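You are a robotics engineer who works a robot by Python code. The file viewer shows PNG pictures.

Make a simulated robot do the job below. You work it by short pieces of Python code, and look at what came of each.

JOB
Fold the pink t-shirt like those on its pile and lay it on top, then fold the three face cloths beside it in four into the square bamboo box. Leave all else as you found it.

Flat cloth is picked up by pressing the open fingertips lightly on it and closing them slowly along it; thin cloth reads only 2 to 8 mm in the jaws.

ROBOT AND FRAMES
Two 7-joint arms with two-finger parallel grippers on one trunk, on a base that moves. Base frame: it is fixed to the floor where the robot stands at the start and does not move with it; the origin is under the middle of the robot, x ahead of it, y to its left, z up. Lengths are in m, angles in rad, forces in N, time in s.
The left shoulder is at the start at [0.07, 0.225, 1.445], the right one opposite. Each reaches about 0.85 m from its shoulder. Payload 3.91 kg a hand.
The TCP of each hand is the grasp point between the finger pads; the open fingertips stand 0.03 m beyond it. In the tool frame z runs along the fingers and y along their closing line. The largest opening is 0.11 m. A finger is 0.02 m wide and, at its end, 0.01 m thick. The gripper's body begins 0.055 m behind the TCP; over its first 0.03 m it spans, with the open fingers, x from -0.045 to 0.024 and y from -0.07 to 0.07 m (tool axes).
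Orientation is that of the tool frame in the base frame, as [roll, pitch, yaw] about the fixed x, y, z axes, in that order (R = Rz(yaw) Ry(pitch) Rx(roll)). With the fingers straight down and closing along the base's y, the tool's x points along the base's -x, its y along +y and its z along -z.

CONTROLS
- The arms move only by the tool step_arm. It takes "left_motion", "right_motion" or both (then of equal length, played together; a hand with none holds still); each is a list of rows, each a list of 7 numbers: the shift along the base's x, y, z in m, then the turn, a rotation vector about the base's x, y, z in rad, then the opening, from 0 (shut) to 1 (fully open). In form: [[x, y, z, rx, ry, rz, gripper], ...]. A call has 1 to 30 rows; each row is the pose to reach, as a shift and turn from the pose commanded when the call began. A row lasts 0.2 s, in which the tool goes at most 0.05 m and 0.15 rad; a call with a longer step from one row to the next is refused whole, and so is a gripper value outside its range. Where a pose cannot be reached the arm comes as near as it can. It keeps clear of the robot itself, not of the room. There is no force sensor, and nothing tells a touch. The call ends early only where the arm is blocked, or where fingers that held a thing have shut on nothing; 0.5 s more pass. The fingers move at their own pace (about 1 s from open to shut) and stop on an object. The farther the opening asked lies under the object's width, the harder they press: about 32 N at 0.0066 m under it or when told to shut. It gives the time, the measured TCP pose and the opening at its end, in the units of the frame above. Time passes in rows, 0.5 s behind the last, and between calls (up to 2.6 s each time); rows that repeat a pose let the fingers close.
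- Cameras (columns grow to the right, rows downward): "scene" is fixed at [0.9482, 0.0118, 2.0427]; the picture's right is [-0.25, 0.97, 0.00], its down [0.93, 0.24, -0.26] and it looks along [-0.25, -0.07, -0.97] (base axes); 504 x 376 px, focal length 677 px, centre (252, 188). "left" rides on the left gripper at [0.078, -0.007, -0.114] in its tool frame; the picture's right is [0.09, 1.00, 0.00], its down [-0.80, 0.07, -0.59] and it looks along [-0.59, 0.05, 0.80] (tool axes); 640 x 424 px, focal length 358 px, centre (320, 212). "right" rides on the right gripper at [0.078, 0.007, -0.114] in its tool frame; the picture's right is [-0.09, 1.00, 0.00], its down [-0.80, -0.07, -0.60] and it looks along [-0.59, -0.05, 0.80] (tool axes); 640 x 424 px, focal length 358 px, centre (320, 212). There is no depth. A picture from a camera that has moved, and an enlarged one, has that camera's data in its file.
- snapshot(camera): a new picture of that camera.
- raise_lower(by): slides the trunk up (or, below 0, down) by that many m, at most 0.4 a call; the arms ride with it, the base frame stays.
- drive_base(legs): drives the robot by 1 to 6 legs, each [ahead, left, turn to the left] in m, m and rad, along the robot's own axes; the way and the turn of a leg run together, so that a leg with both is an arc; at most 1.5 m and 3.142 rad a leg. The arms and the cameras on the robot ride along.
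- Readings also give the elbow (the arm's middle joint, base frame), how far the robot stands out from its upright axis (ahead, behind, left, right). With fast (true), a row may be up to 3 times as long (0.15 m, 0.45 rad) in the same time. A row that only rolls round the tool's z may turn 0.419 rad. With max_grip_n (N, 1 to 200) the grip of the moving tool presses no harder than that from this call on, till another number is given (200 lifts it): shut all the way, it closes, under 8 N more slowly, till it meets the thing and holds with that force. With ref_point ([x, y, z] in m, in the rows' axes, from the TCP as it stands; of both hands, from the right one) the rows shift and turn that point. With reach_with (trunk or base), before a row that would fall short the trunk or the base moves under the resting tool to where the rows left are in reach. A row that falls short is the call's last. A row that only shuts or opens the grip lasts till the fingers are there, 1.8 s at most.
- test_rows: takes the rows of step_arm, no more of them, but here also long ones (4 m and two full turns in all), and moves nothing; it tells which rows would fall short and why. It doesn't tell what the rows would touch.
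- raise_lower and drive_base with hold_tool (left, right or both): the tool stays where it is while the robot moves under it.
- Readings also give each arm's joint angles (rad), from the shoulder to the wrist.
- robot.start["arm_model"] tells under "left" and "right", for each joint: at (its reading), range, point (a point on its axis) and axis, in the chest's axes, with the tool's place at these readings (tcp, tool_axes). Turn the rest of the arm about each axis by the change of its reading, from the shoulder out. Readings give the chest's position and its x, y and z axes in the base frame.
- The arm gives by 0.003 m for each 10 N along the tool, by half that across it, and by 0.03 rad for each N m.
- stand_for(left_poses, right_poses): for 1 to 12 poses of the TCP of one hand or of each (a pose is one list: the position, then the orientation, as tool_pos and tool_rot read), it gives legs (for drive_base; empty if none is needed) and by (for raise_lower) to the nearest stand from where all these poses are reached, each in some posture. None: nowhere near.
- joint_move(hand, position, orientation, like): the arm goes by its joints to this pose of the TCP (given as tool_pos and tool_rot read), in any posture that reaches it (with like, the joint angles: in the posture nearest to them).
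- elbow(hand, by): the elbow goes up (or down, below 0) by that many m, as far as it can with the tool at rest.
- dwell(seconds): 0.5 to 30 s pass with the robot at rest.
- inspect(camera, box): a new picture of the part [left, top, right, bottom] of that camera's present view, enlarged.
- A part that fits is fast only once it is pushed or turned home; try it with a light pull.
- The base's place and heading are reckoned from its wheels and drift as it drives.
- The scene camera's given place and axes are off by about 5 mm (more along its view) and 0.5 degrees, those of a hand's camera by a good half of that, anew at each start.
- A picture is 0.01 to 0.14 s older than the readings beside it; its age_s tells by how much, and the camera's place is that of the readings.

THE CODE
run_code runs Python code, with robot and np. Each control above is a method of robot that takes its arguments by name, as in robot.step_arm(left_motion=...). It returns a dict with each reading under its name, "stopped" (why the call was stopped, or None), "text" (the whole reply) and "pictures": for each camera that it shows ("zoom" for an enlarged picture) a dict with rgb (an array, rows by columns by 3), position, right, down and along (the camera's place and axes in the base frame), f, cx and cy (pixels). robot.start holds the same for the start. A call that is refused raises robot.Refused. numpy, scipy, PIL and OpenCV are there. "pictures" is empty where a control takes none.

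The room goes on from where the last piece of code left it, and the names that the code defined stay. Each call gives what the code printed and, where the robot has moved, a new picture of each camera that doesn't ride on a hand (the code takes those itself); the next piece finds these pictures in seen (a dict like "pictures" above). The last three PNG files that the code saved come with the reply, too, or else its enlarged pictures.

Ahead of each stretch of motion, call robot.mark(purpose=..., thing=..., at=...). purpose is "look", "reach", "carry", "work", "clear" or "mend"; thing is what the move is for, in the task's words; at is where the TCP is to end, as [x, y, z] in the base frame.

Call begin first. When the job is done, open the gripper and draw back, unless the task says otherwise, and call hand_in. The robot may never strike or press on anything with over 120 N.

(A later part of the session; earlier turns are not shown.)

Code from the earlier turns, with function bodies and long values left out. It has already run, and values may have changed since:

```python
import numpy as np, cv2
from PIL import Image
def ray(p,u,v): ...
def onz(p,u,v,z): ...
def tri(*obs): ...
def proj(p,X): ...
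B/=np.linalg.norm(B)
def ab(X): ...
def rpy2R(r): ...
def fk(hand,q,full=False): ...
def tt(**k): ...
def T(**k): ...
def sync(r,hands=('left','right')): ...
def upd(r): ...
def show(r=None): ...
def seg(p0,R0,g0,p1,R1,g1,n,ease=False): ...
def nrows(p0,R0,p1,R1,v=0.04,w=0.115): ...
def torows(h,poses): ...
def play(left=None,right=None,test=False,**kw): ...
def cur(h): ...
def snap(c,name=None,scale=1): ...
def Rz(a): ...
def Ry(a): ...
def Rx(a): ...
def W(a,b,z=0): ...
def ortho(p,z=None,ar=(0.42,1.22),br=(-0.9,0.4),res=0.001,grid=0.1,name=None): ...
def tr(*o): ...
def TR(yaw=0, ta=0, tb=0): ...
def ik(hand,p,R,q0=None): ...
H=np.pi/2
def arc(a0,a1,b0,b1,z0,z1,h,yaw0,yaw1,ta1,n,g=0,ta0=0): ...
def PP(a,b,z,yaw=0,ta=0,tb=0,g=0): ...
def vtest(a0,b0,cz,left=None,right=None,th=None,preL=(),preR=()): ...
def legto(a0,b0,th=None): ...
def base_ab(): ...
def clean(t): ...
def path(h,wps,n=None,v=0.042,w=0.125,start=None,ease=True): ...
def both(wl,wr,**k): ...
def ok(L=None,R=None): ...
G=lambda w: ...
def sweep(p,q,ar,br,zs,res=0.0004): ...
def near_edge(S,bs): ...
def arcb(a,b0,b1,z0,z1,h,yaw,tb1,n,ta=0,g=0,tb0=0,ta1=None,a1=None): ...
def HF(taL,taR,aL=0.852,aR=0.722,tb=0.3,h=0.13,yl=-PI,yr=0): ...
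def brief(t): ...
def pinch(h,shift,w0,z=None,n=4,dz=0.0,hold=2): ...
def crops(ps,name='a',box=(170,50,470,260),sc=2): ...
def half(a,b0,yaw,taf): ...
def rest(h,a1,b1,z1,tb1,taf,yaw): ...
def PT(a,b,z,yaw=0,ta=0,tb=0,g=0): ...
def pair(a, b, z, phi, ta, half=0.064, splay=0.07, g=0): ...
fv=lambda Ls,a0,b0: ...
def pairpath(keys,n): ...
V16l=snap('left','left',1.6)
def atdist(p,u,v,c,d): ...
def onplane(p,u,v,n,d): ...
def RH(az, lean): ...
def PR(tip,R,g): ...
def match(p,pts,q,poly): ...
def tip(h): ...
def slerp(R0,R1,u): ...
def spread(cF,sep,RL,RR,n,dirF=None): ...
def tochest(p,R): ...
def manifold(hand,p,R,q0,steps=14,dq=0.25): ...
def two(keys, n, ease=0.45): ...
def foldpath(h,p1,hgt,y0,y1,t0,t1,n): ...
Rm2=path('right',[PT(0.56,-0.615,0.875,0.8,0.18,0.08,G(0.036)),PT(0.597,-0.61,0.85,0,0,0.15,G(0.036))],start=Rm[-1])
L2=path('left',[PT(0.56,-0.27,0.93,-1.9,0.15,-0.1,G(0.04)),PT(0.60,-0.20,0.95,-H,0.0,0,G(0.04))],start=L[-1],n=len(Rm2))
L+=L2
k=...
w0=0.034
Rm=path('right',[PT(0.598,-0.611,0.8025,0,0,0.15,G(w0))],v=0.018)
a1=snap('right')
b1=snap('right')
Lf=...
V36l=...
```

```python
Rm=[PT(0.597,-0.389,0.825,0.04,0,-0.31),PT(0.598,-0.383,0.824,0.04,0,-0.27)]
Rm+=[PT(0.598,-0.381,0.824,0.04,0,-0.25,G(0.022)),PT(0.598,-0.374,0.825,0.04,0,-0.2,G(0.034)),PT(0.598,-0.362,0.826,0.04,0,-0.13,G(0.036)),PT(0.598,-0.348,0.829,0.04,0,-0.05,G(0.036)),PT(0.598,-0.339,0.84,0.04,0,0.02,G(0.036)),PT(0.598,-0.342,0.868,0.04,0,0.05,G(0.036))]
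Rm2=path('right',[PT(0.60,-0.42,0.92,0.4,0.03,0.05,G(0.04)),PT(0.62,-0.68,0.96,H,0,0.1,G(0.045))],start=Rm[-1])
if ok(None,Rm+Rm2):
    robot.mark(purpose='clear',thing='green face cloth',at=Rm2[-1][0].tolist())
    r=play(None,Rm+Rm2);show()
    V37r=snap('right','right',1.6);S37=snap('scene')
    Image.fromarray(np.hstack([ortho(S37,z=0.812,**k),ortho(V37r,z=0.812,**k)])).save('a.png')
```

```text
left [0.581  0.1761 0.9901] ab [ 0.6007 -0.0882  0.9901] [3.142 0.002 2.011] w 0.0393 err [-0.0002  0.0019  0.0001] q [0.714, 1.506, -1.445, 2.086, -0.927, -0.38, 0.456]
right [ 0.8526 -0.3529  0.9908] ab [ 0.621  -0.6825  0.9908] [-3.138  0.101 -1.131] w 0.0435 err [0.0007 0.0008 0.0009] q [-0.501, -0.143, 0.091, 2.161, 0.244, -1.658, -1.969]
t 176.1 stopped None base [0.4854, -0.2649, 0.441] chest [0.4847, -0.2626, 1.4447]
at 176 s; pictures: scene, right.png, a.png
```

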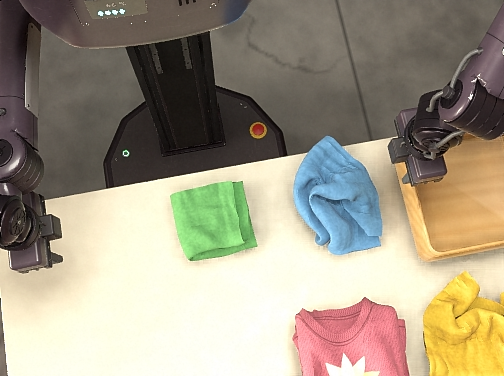

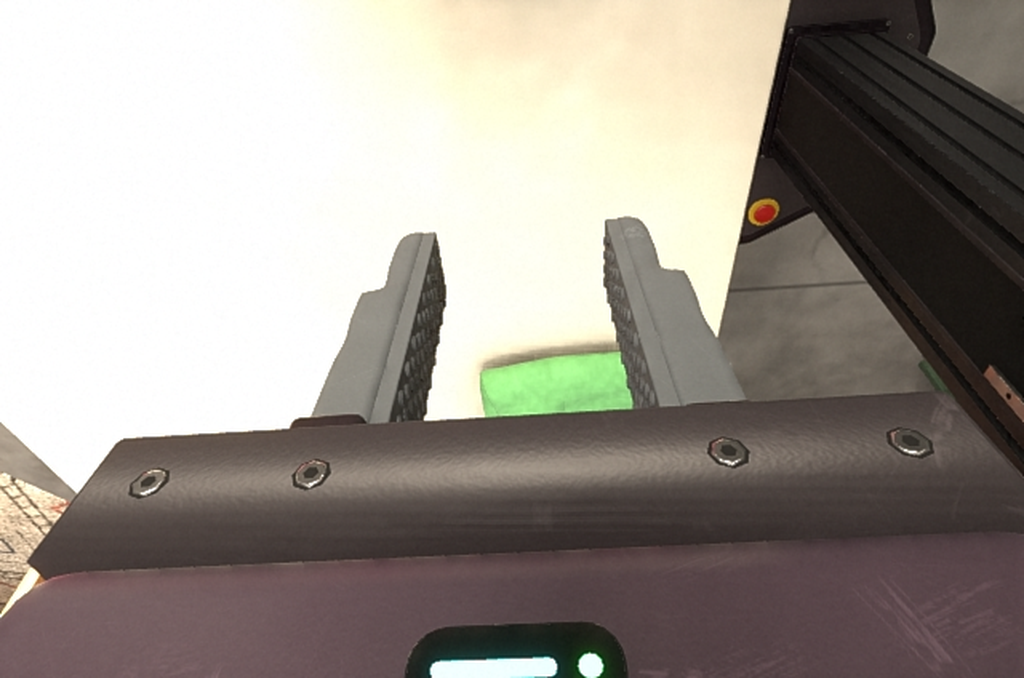

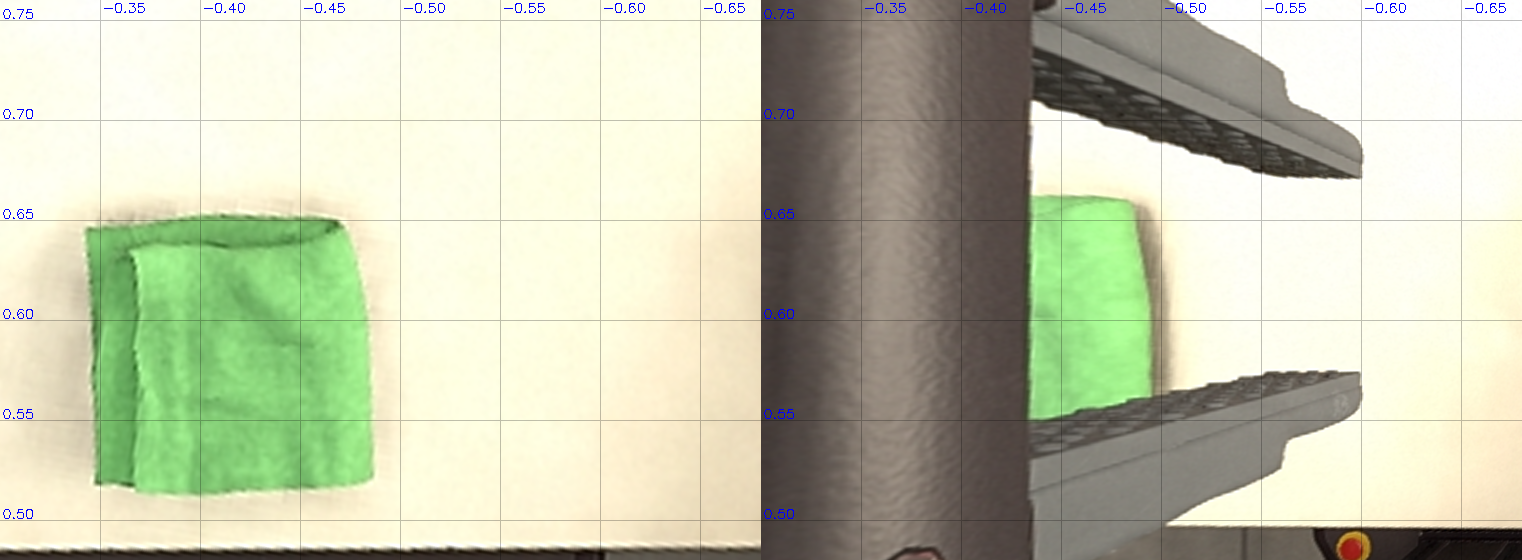

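```python
w0=0.046
L=path('left',[PT(0.60,-0.33,0.93,-0.7,0,0.1,G(w0)),PT(0.598,-0.476,0.86,0,0,0.2,G(w0))])
Lt=[PT(0.598,-0.476,0.806,0,0,0.2),PT(0.60,-0.45,0.95,0,0,0.1),PT(0.62,-0.2,1.02,0,0.1,0),PT(0.635,0.10,1.02,0,0.1,0),PT(0.635,0.10,0.92,0,0,0.1),PT(0.635,0.012,0.825,0,0,0.15)]
t=brief(play(L+Lt,None,test=True));print(t)
if t=='OK':
    robot.mark(purpose='reach',thing='folded green face cloth',at=Lt[0][0].tolist())
    r=play(L);show()
    V38l=snap('left','left',1.6)
    ortho(V38l,z=0.812,name='a',**k)
```

```text
L:15, 16 joint 5, 7 at its end  0.058
at 176 s; pictures: scene
```

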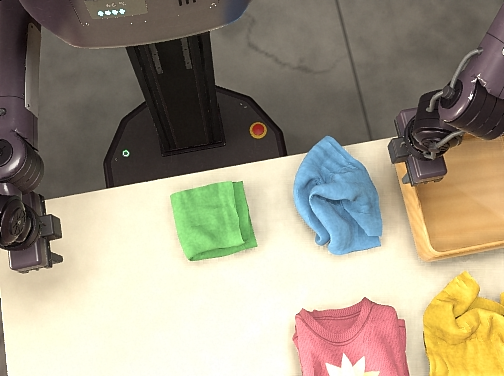

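```python
Lt=[PT(0.598,-0.476,0.806,0,0,0.2),PT(0.61,-0.45,0.93,-0.2,0,0.1),PT(0.65,-0.25,1.02,-1.0,0.1,0),PT(0.69,0.046,1.02,-H,0.1,0),PT(0.69,0.046,0.92,-H,0.1,0),PT(0.60,0.046,0.825,-H,0.15,0)]
t=brief(play(L+Lt,None,test=True));print(t)
if t=='OK':
    robot.mark(purpose='reach',thing='folded green face cloth',at=Lt[0][0].tolist())
    r=play(L);show()
    V38l=snap('left','left',1.6)
    ortho(V38l,z=0.812,name='a',**k)
```

```text
OK
left [ 0.7466 -0.1812  0.8897] ab [ 0.5982 -0.482   0.8897] [ 2.937  0.    -2.704] w 0.0453 err [0.0002 0.     0.0003] q [0.885, -0.075, -1.861, 1.26, -1.365, -0.621, 3.018]
right [ 0.8529 -0.3549  0.9903] ab [ 0.6204 -0.6845  0.9903] [-3.138  0.101 -1.131] w 0.0435 err [ 0.001  -0.0012  0.0004] q [-0.506, -0.14, 0.086, 2.164, 0.244, -1.658, -1.963]
t 179.5 stopped None base [0.4854, -0.2649, 0.441] chest [0.4865, -0.2653, 1.4442]
at 180 s; pictures: scene, left.png, a.png
```

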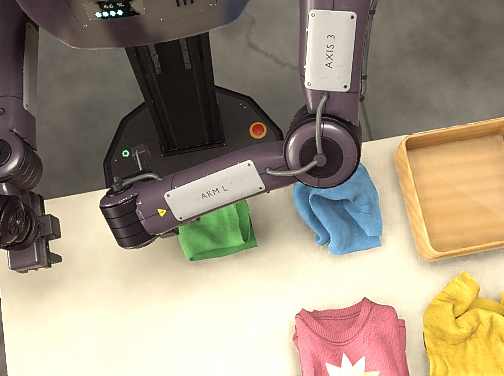

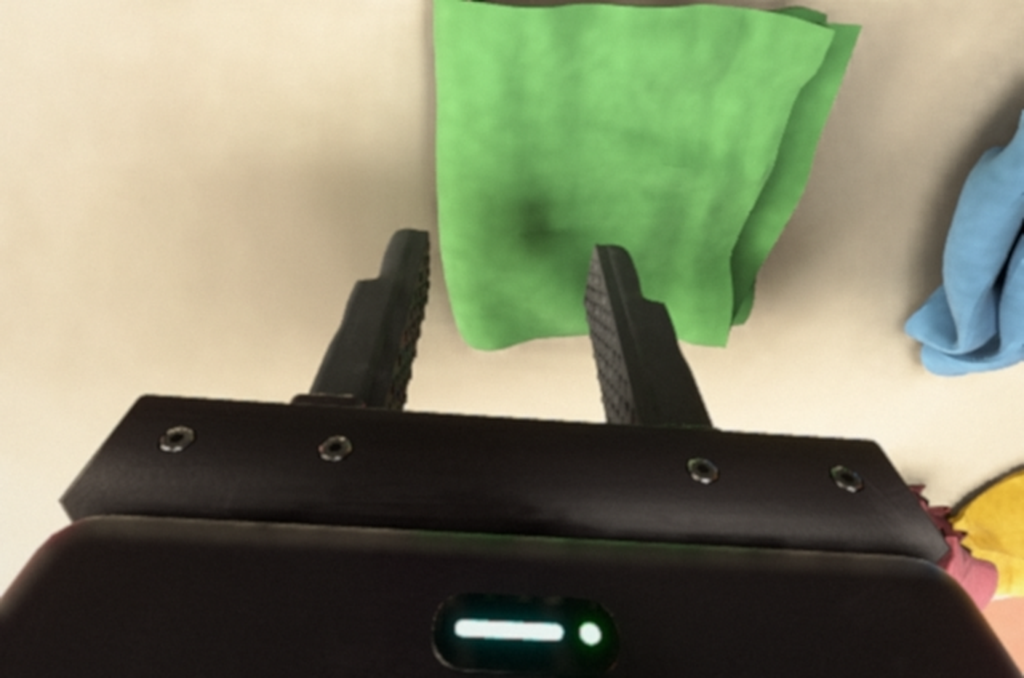

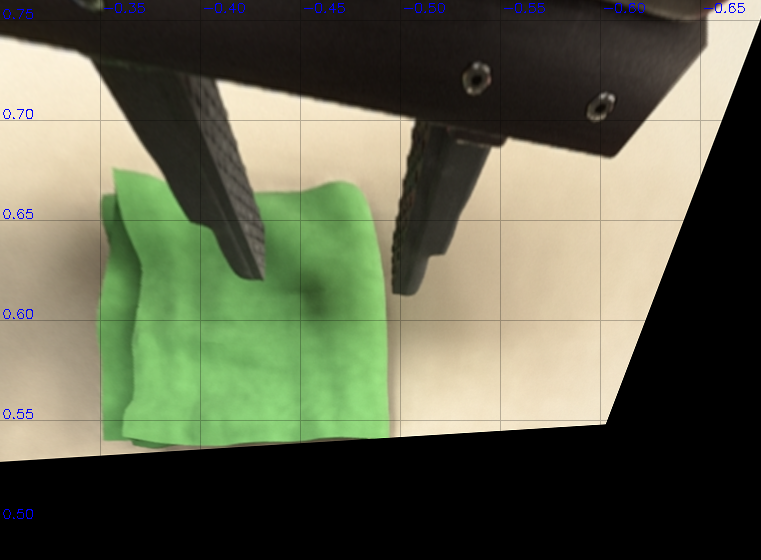

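```python
L=path('left',[PT(0.600,-0.474,0.805,0,0,0.2,G(w0))],v=0.02)
r=play(L);show();a1=snap('left')
r=play(pinch('left',B*0.017,w0,None,4));show();b1=snap('left')
crops([a1,b1],box=(150,0,550,260),sc=1.5)
```

```text
left [ 0.7472 -0.1782  0.8364] ab [ 0.6001 -0.4796  0.8364] [ 2.936  0.    -2.705] w 0.0451 err [-0.0001  0.0004  0.002 ] q [0.777, -0.103, -1.871, 1.051, -1.201, -0.661, 2.803]
right [ 0.8525 -0.355   0.9904] ab [ 0.62   -0.6844  0.9904] [-3.136  0.101 -1.131] w 0.0435 err [ 0.0006 -0.0013  0.0005] q [-0.506, -0.141, 0.087, 2.161, 0.243, -1.655, -1.963]
t 180.6 stopped None base [0.4854, -0.265, 0.441] chest [0.4858, -0.2655, 1.4454]
left [ 0.7409 -0.1649  0.8389] ab [ 0.6    -0.4649  0.8389] [ 2.946 -0.002 -2.7  ] w 0.009 err [ 0.0008 -0.0017  0.0045] q [0.787, -0.037, -1.864, 1.127, -1.197, -0.672, 2.812]
right [ 0.8525 -0.3552  0.9904] ab [ 0.6199 -0.6846  0.9904] [-3.136  0.103 -1.131] w 0.0435 err [ 0.0006 -0.0015  0.0005] q [-0.504, -0.14, 0.086, 2.161, 0.243, -1.655, -1.963]
t 182.4 stopped None base [0.4854, -0.265, 0.441] chest [0.4853, -0.2662, 1.4453]
at 182 s; pictures: scene, a.png
```

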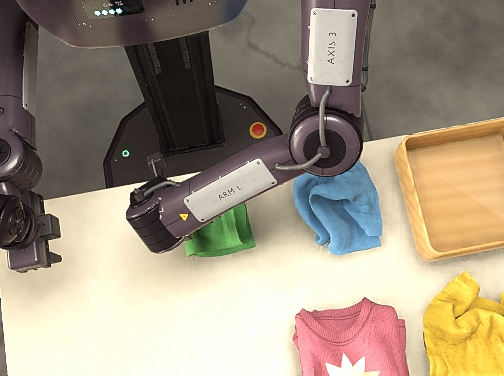

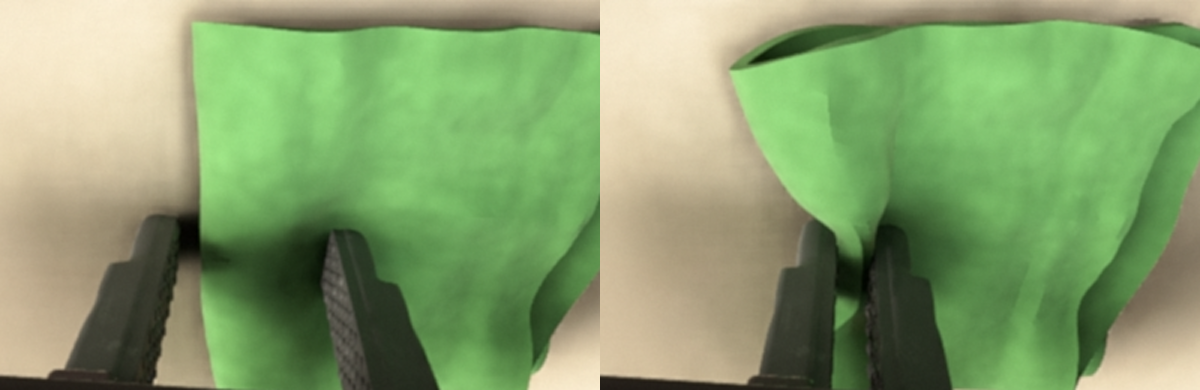

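```python
L=path('left',[PT(0.602,-0.445,0.87,0,0,0.15),PT(0.615,-0.41,0.95,-0.25,0.03,0.1),PT(0.65,-0.24,1.02,-1.0,0.08,0),PT(0.675,-0.02,1.02,-1.5,0.05,0),PT(0.68,0.046,1.0,-H,0.05,0)],v=0.036,w=0.11)
if ok(L):
    robot.mark(purpose='carry',thing='folded green face cloth into the bamboo box',at=PT(0.60,0.046,0.825,-H,0.15)[0].tolist())
    r=play(L);show()
    V39l=snap('left','left',1.6);S39=snap('scene')
    kb=dict(ar=(0.48,0.80),br=(-0.12,0.2),grid=0.05,res=0.0005)
    Image.fromarray(np.hstack([ortho(V39l,z=0.878,**kb),ortho(S39,z=0.878,**kb)])).save('a.png')
```

```text
left [0.5942 0.3319 1.0305] ab [0.679  0.0471 1.0305] [3.091 0.002 2.012] w 0.0089 err [-0.      0.0012  0.0005] q [1.368, 1.569, -1.88, 1.726, -1.012, -0.084, 0.143]
right [ 0.8518 -0.3533  0.9907] ab [ 0.6201 -0.6826  0.9907] [-3.138  0.1   -1.131] w 0.0435 err [-0.0001  0.0004  0.0008] q [-0.504, -0.143, 0.091, 2.161, 0.243, -1.655, -1.969]
t 187.7 stopped None base [0.4854, -0.2649, 0.441] chest [0.4842, -0.2621, 1.4453]
at 189 s; pictures: scene, left.png, a.png
```

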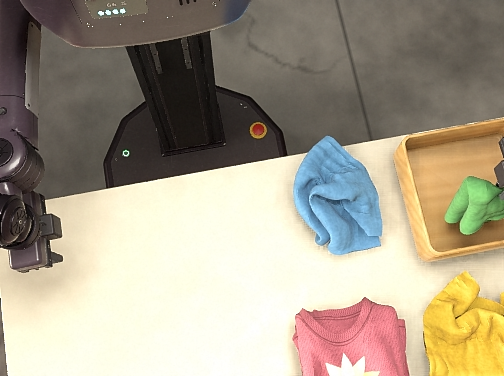

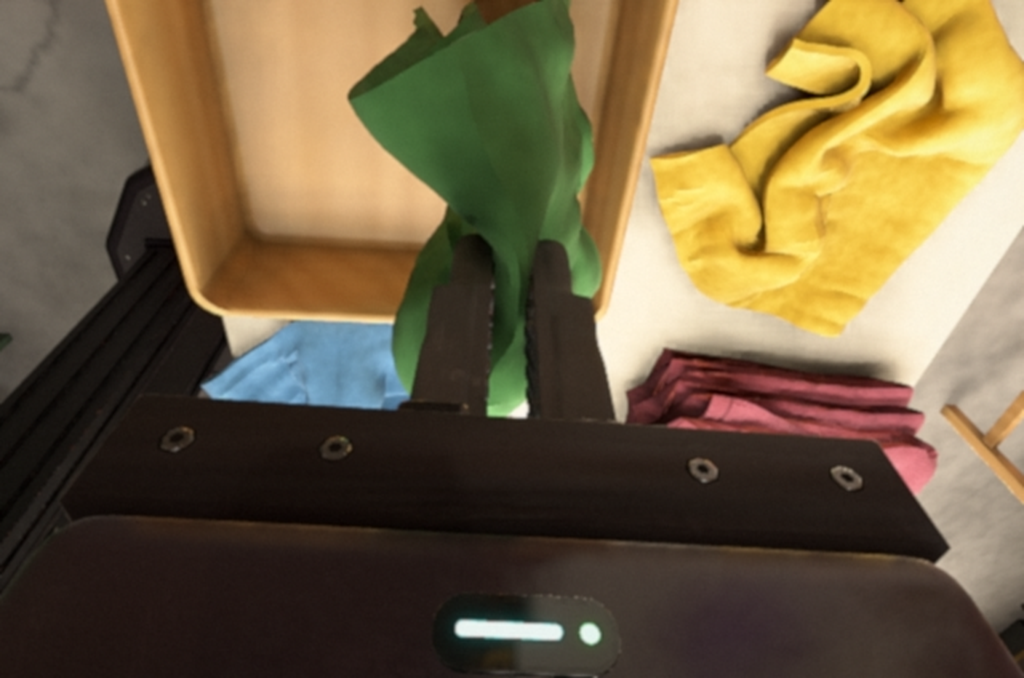

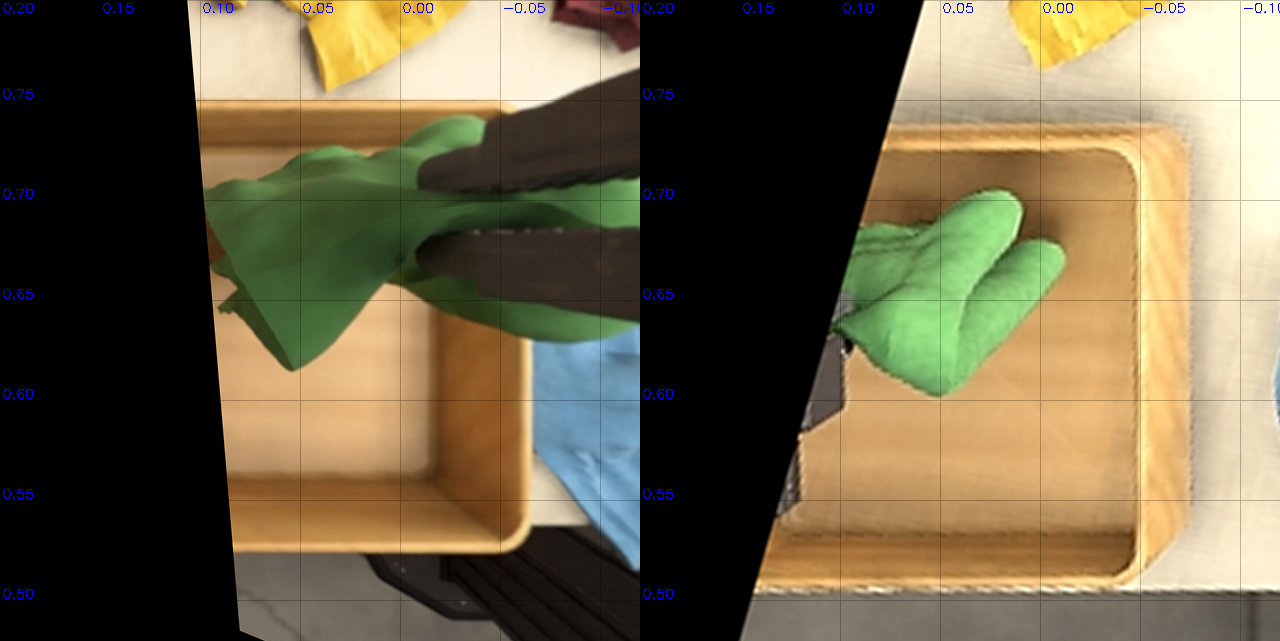

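```python
L=path('left',[PT(0.70,0.045,0.95,-H,0.1),PT(0.69,0.045,0.92,-H,0.12),PT(0.66,0.045,0.885,-H,0.18),PT(0.63,0.045,0.85,-H,0.22),PT(0.606,0.045,0.828,-H,0.25)],v=0.022)
if ok(L):
    r=play(L);show()
    V40l=snap('left','left',1.6);S40=snap('scene')
    Image.fromarray(np.hstack([ortho(V40l,z=0.82,**kb),ortho(S40,z=0.82,**kb)])).save('a.png')
```

```text
left [0.5223 0.2968 0.8573] ab [0.599  0.046  0.8573] [2.897 0.004 2.011] w 0.0089 err [-0.0001  0.0011  0.0002] q [0.853, 1.374, -2.122, 1.524, -0.063, -0.113, 0.119]
right [ 0.8523 -0.353   0.9906] ab [ 0.6207 -0.6825  0.9906] [-3.138  0.1   -1.131] w 0.0435 err [0.0004 0.0007 0.0007] q [-0.503, -0.143, 0.091, 2.159, 0.243, -1.656, -1.969]
t 192.0 stopped None base [0.4854, -0.2649, 0.441] chest [0.4845, -0.2621, 1.4451]
at 192 s; pictures: scene, left.png, a.png
```

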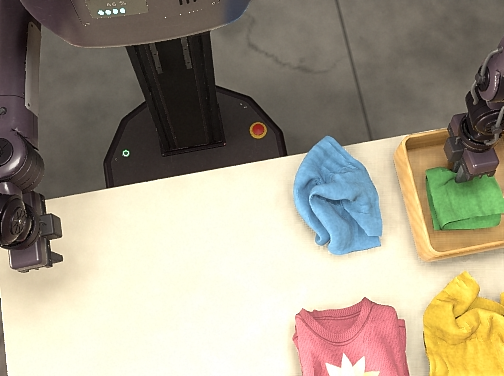

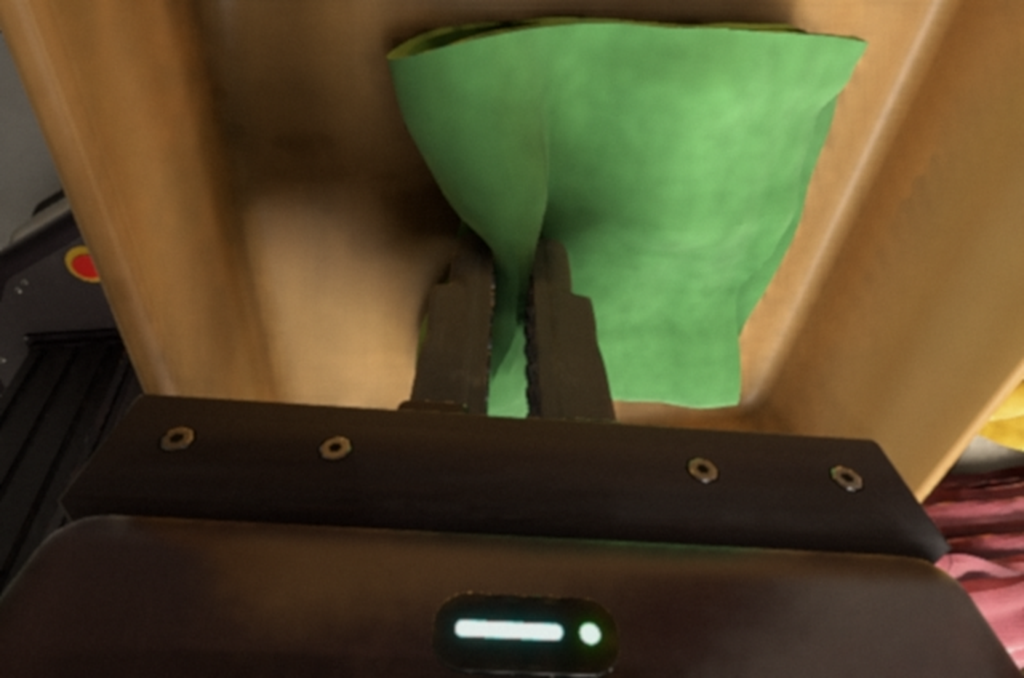

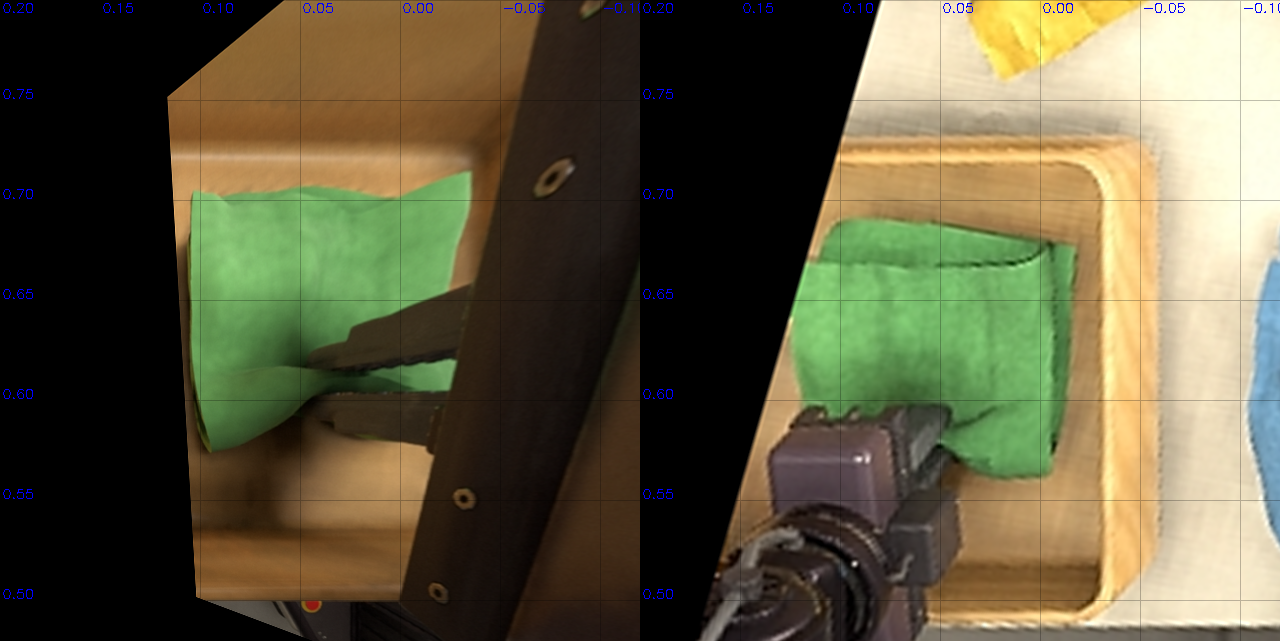

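```python
L=[PT(0.604,0.045,0.828,-H,0.22,0,G(0.022)),PT(0.598,0.045,0.829,-H,0.16,0,G(0.034)),PT(0.590,0.045,0.831,-H,0.08,0,G(0.036)),PT(0.583,0.045,0.838,-H,0.0,0,G(0.036)),PT(0.581,0.045,0.86,-H,-0.03,0,G(0.036)),PT(0.585,0.045,0.895,-H,-0.03,0,G(0.036)),PT(0.60,0.055,0.93,-H,0,0,G(0.04))]
if ok(L):
    robot.mark(purpose='clear',thing='folded green face cloth',at=L[-1][0].tolist())
    r=play(L);show()
    V41l=snap('left','left',1.6);S41=snap('scene')
    Image.fromarray(np.hstack([ortho(V41l,z=0.825,**kb),ortho(S41,z=0.825,**kb)])).save('a.png')
    kk=dict(ar=(0.43,0.74),br=(-0.33,-0.05),grid=0.05,res=0.0004)
    zb=robot.inspect(camera='scene',box=[270,128,410,262])['pictures']['zoom']
    Image.fromarray(np.hstack([ortho(zb,z=0.81,**kk),ortho(V36l,z=0.81,**kk)])).save('b.png')
```

```text
left [0.5195 0.3068 0.9603] ab [0.6007 0.0562 0.9603] [-3.138  0.     2.012] w 0.0398 err [0.0001 0.0014 0.0003] q [1.112, 1.597, -1.929, 1.721, -0.759, -0.099, 0.089]
right [ 0.8522 -0.3528  0.9907] ab [ 0.6207 -0.6823  0.9907] [-3.138  0.1   -1.131] w 0.0435 err [0.0003 0.0009 0.0008] q [-0.503, -0.143, 0.091, 2.159, 0.243, -1.656, -1.969]
t 194.4 stopped None base [0.4854, -0.2649, 0.441] chest [0.4842, -0.2619, 1.4451]
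at 194 s; pictures: scene, left.png, a.png, b.png
```

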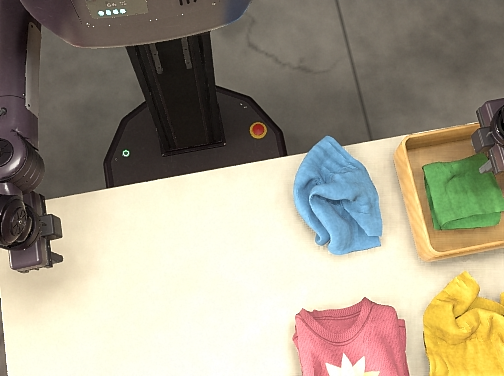

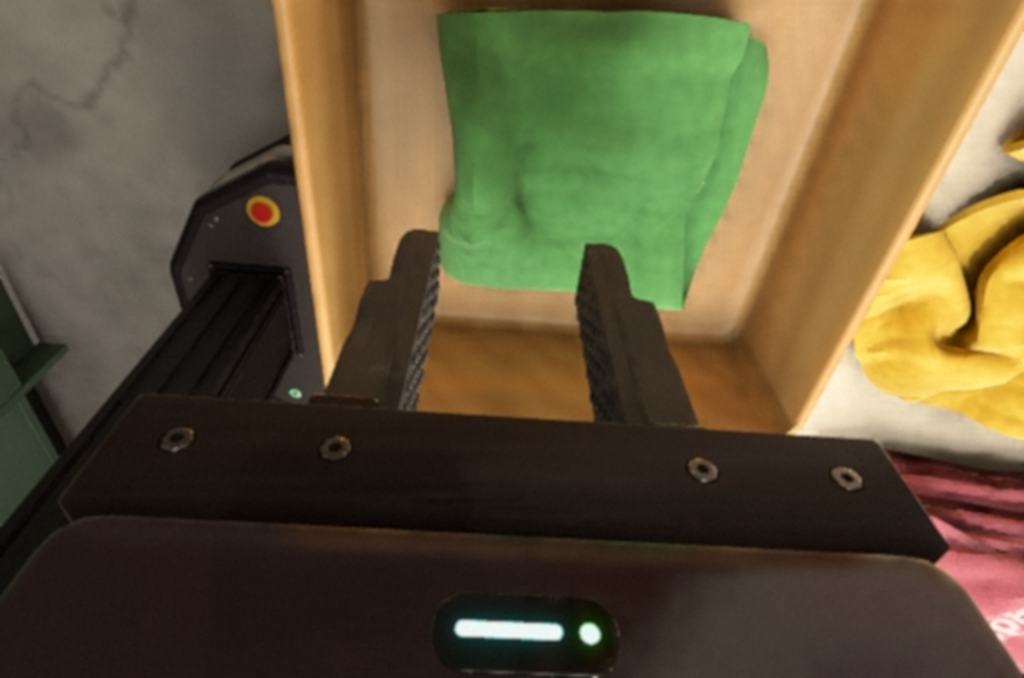

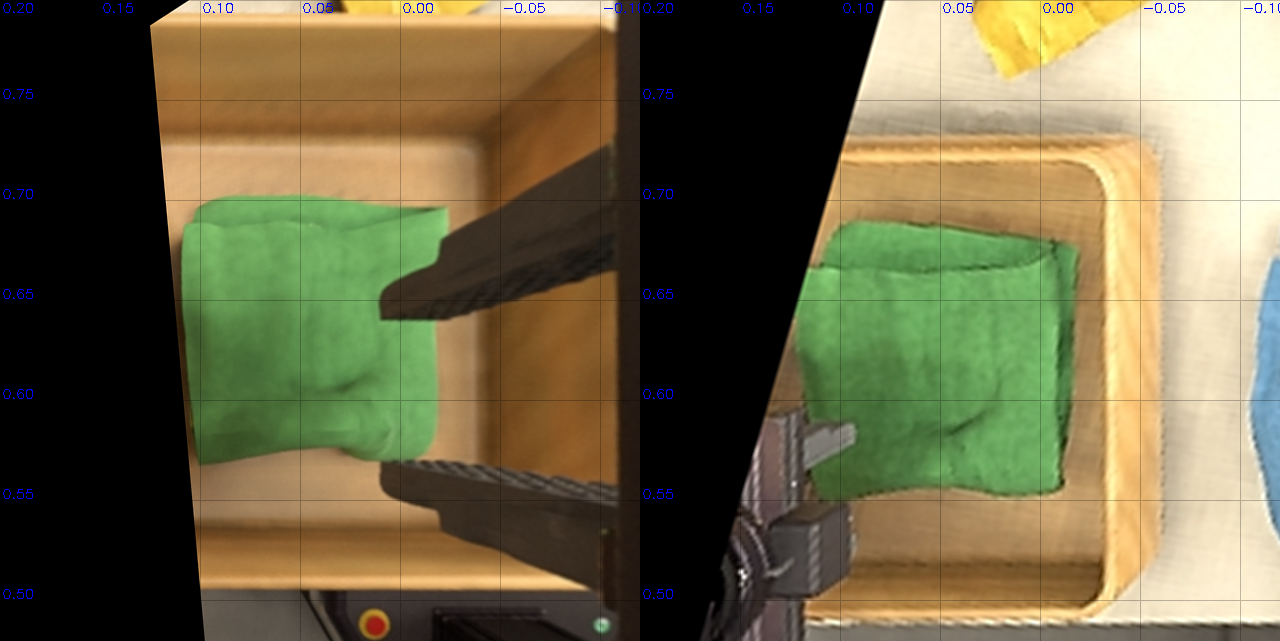

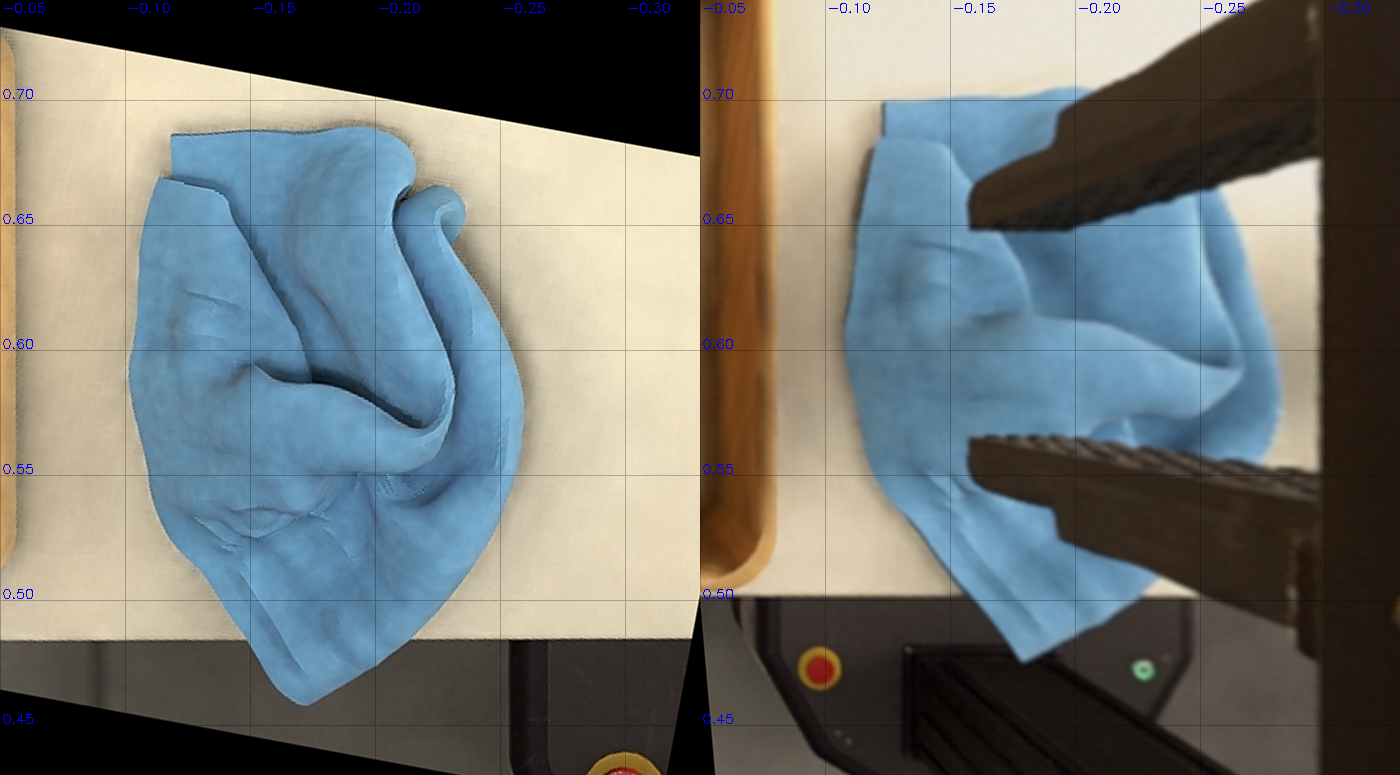

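```python
Lk=[PT(0.64,0.0,0.94,-2.2,0,0),PT(0.668,-0.14,0.88,-3.25,0,0),PT(0.668,-0.14,0.808,-3.25,0,0),PT(0.66,-0.15,0.95,-2.7,0.1,0),PT(0.64,-0.14,1.09,-H,0.25,0)]
Rk=[PT(0.52,-0.40,0.93,1.1,0.1,0),PT(0.495,-0.19,0.88,0.67,0,0),PT(0.495,-0.19,0.803,0.67,0,0),PT(0.52,-0.27,0.95,1.1,0.1,0),PT(0.64,-0.36,1.09,H,0.25,0)]
for a0,b0 in[(0.22,-0.25),(0.18,-0.25),(0.24,-0.28),(0.2,-0.3)]:
    print(a0,b0,brief(vtest(a0,b0,1.445,Lk,Rk)))
```

```text
0.22 -0.25 R:3 the arm would meet the 0.008
0.18 -0.25 R:3 the arm would meet the 0.057
0.24 -0.28 R:3 the arm would meet the 0.028
0.2 -0.3 R:2 the arm would meet the 0.018
at 194 s; pictures: scene
```

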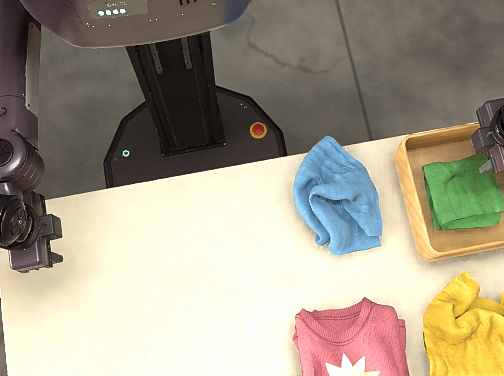

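```python
for a0,b0 in[(0.23,-0.21),(0.23,-0.19)]:
    t=brief(vtest(a0,b0,1.445,Lk,Rk));print(a0,b0,t)
    if t=='OK': break
bs=base_ab();da,db=a0-bs[0],b0-bs[1]
L,Rm=both([PT(0.64,-0.03,0.93,-2.3,0,0,G(0.036)),PT(0.665,-0.14,0.885,-3.25,0,0,G(0.034))],[PT(0.495-da,-0.195-db,0.89,0.67,0,0,G(0.034))])
if t=='OK' and ok(L,Rm):
    robot.mark(purpose='reach',thing='blue face cloth, two corners',at=L[-1][0].tolist())
    r=play(L,Rm);show()
    V42l=snap('left','left',1.6);V42r=snap('right')
```

```text
0.23 -0.21 OK
left [0.6609 0.1578 0.9155] ab [ 0.6651 -0.1388  0.9155] [3.14  0.004 0.328] w 0.0338 err [-0.0004  0.0011  0.0005] q [1.178, 1.079, -2.046, 1.777, -0.784, -0.332, -1.068]
right [ 0.7193 -0.1379  0.9206] ab [ 0.592  -0.4312  0.9206] [-3.138  0.    -2.033] w 0.0355 err [0.0005 0.0005 0.0006] q [-0.115, 0.126, -1.025, 1.702, 0.803, -1.518, -0.449]
t 197.6 stopped None base [0.4854, -0.2649, 0.441] chest [0.4853, -0.2615, 1.444]
at 198 s; pictures: scene, left.png
```

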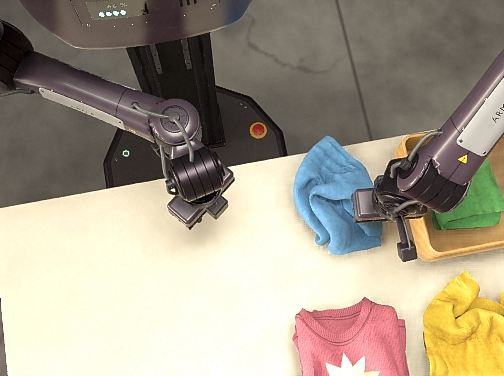

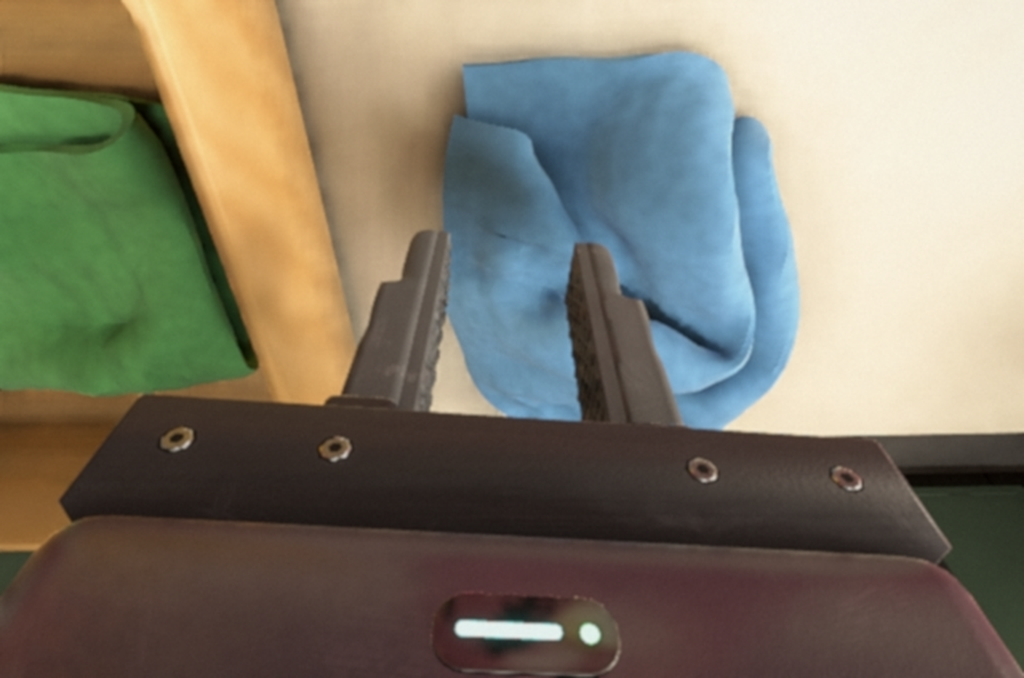

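```python
K2=tr((V42l,454/1.6,116/1.6),(V36l,662/1.6,187/1.6));K3=tr((V42l,463/1.6,65/1.6),(V36l,690/1.6,193/1.6))
tr((V42l,527/1.6,135/1.6),(V36l,650/1.6,232/1.6))
z=robot.inspect(camera='left',box=[260,25,400,150])['pictures']['zoom'];Image.fromarray(z['rgb']).save('z.png')
Image.fromarray(V36l['rgb'][70:260,160:450]).resize((1160,760),Image.LANCZOS).save('y.png')
Image.fromarray(V16l['rgb'][0:170,0:170]).resize((850,850),Image.LANCZOS).save('x.png')
```

```text
[ 0.6839 -0.1195  0.8105] [0.0011 0.0011]
[ 0.7007 -0.1234  0.8067] [0.0005 0.0005]
[ 0.68   -0.1444  0.8178] [0.0013 0.0013]
at 198 s; pictures: z.png, y.png, x.png
```

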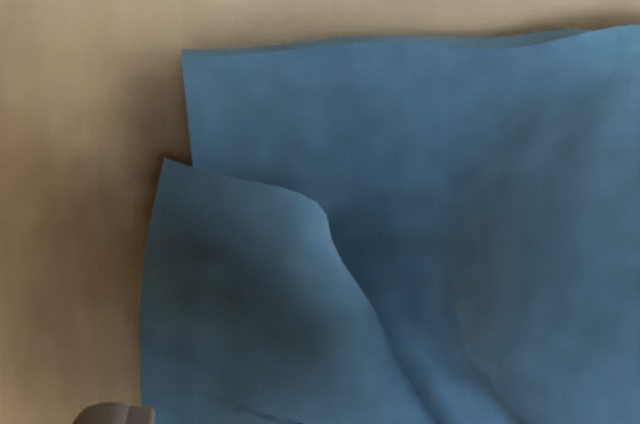

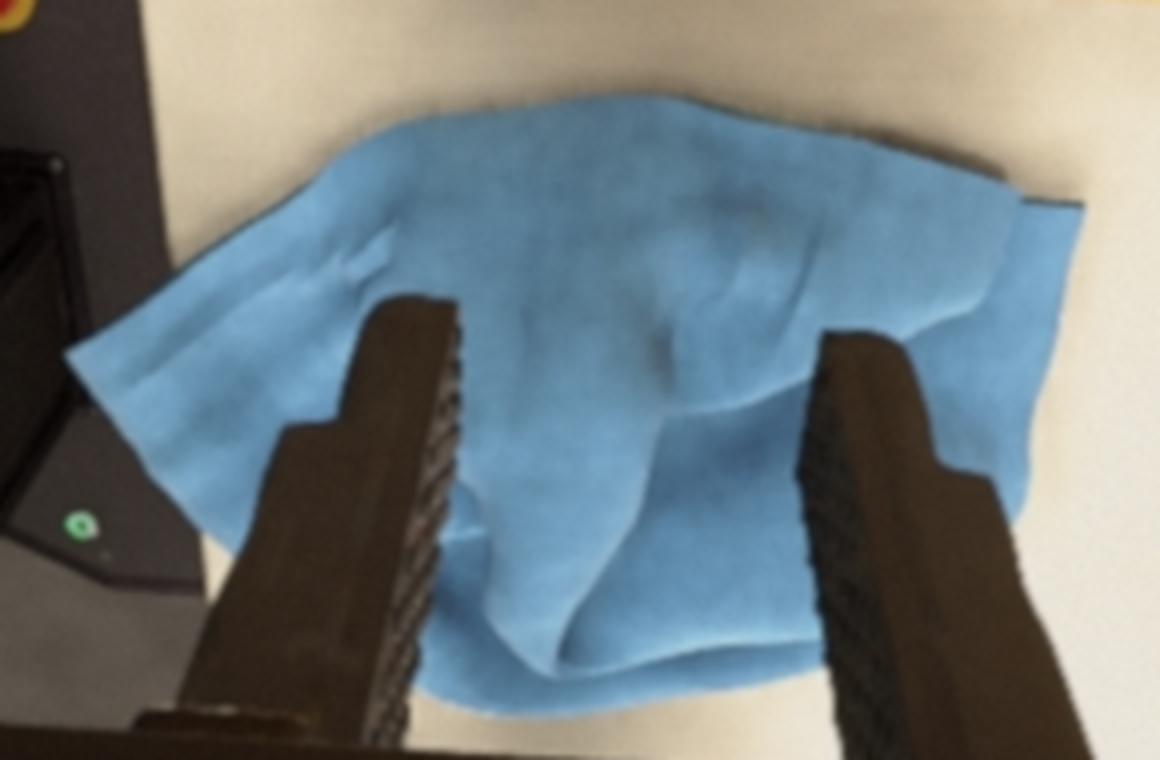

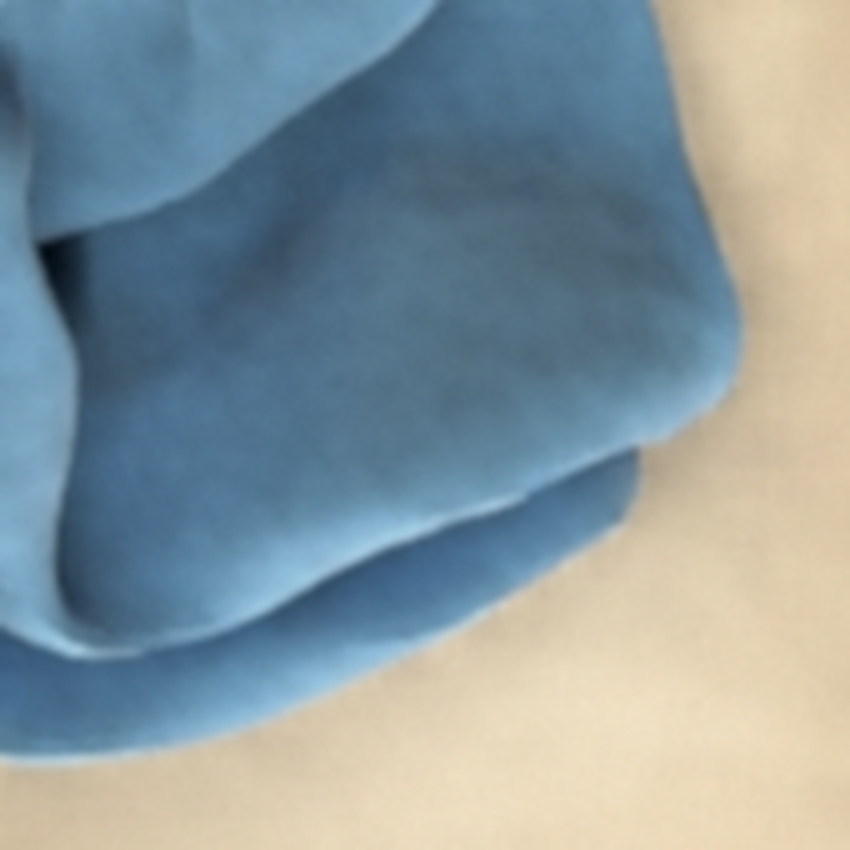

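```python
leg=legto(a0,b0);print(leg)
robot.mark(purpose='reach',thing='blue face cloth, two corners',at=W(0.495,-0.195,0.92).tolist())
r=robot.drive_base(legs=[leg],hold_tool='left');upd(r);print(r['stopped']);show();print(base_ab());sync(r)
V43l=snap('left','left',1.6);V43r=snap('right','right',1.6)
Image.fromarray(np.hstack([ortho(V43l,z=0.8105,**kk),ortho(V43r,z=0.81,**kk)])).save('b.png')
```

```text
[-0.09606879270454968, 0.23654856155090023, -0.0008580849767194088]
None
left [0.6584 0.16   0.9158] ab [ 0.6638 -0.1358  0.9158] [3.14  0.002 0.326] w 0.0338 err [-0.0029  0.0033  0.0008] q [1.14, 0.328, -1.861, 1.33, -1.054, -0.297, -0.688]
right [0.5297 0.0393 0.9205] ab [ 0.496  -0.1901  0.9205] [-3.14   0.002 -2.039] w 0.0355 err [-0.1891  0.1777  0.0005] q [-0.119, 0.122, -1.023, 1.696, 0.801, -1.511, -0.449]
t 203.1 stopped None base [0.2932, -0.0847, 0.425] chest [0.2966, -0.0843, 1.4454]
[ 0.2292 -0.2016 -0.0151]
at 203 s; pictures: scene, left.png, right.png, b.png
```

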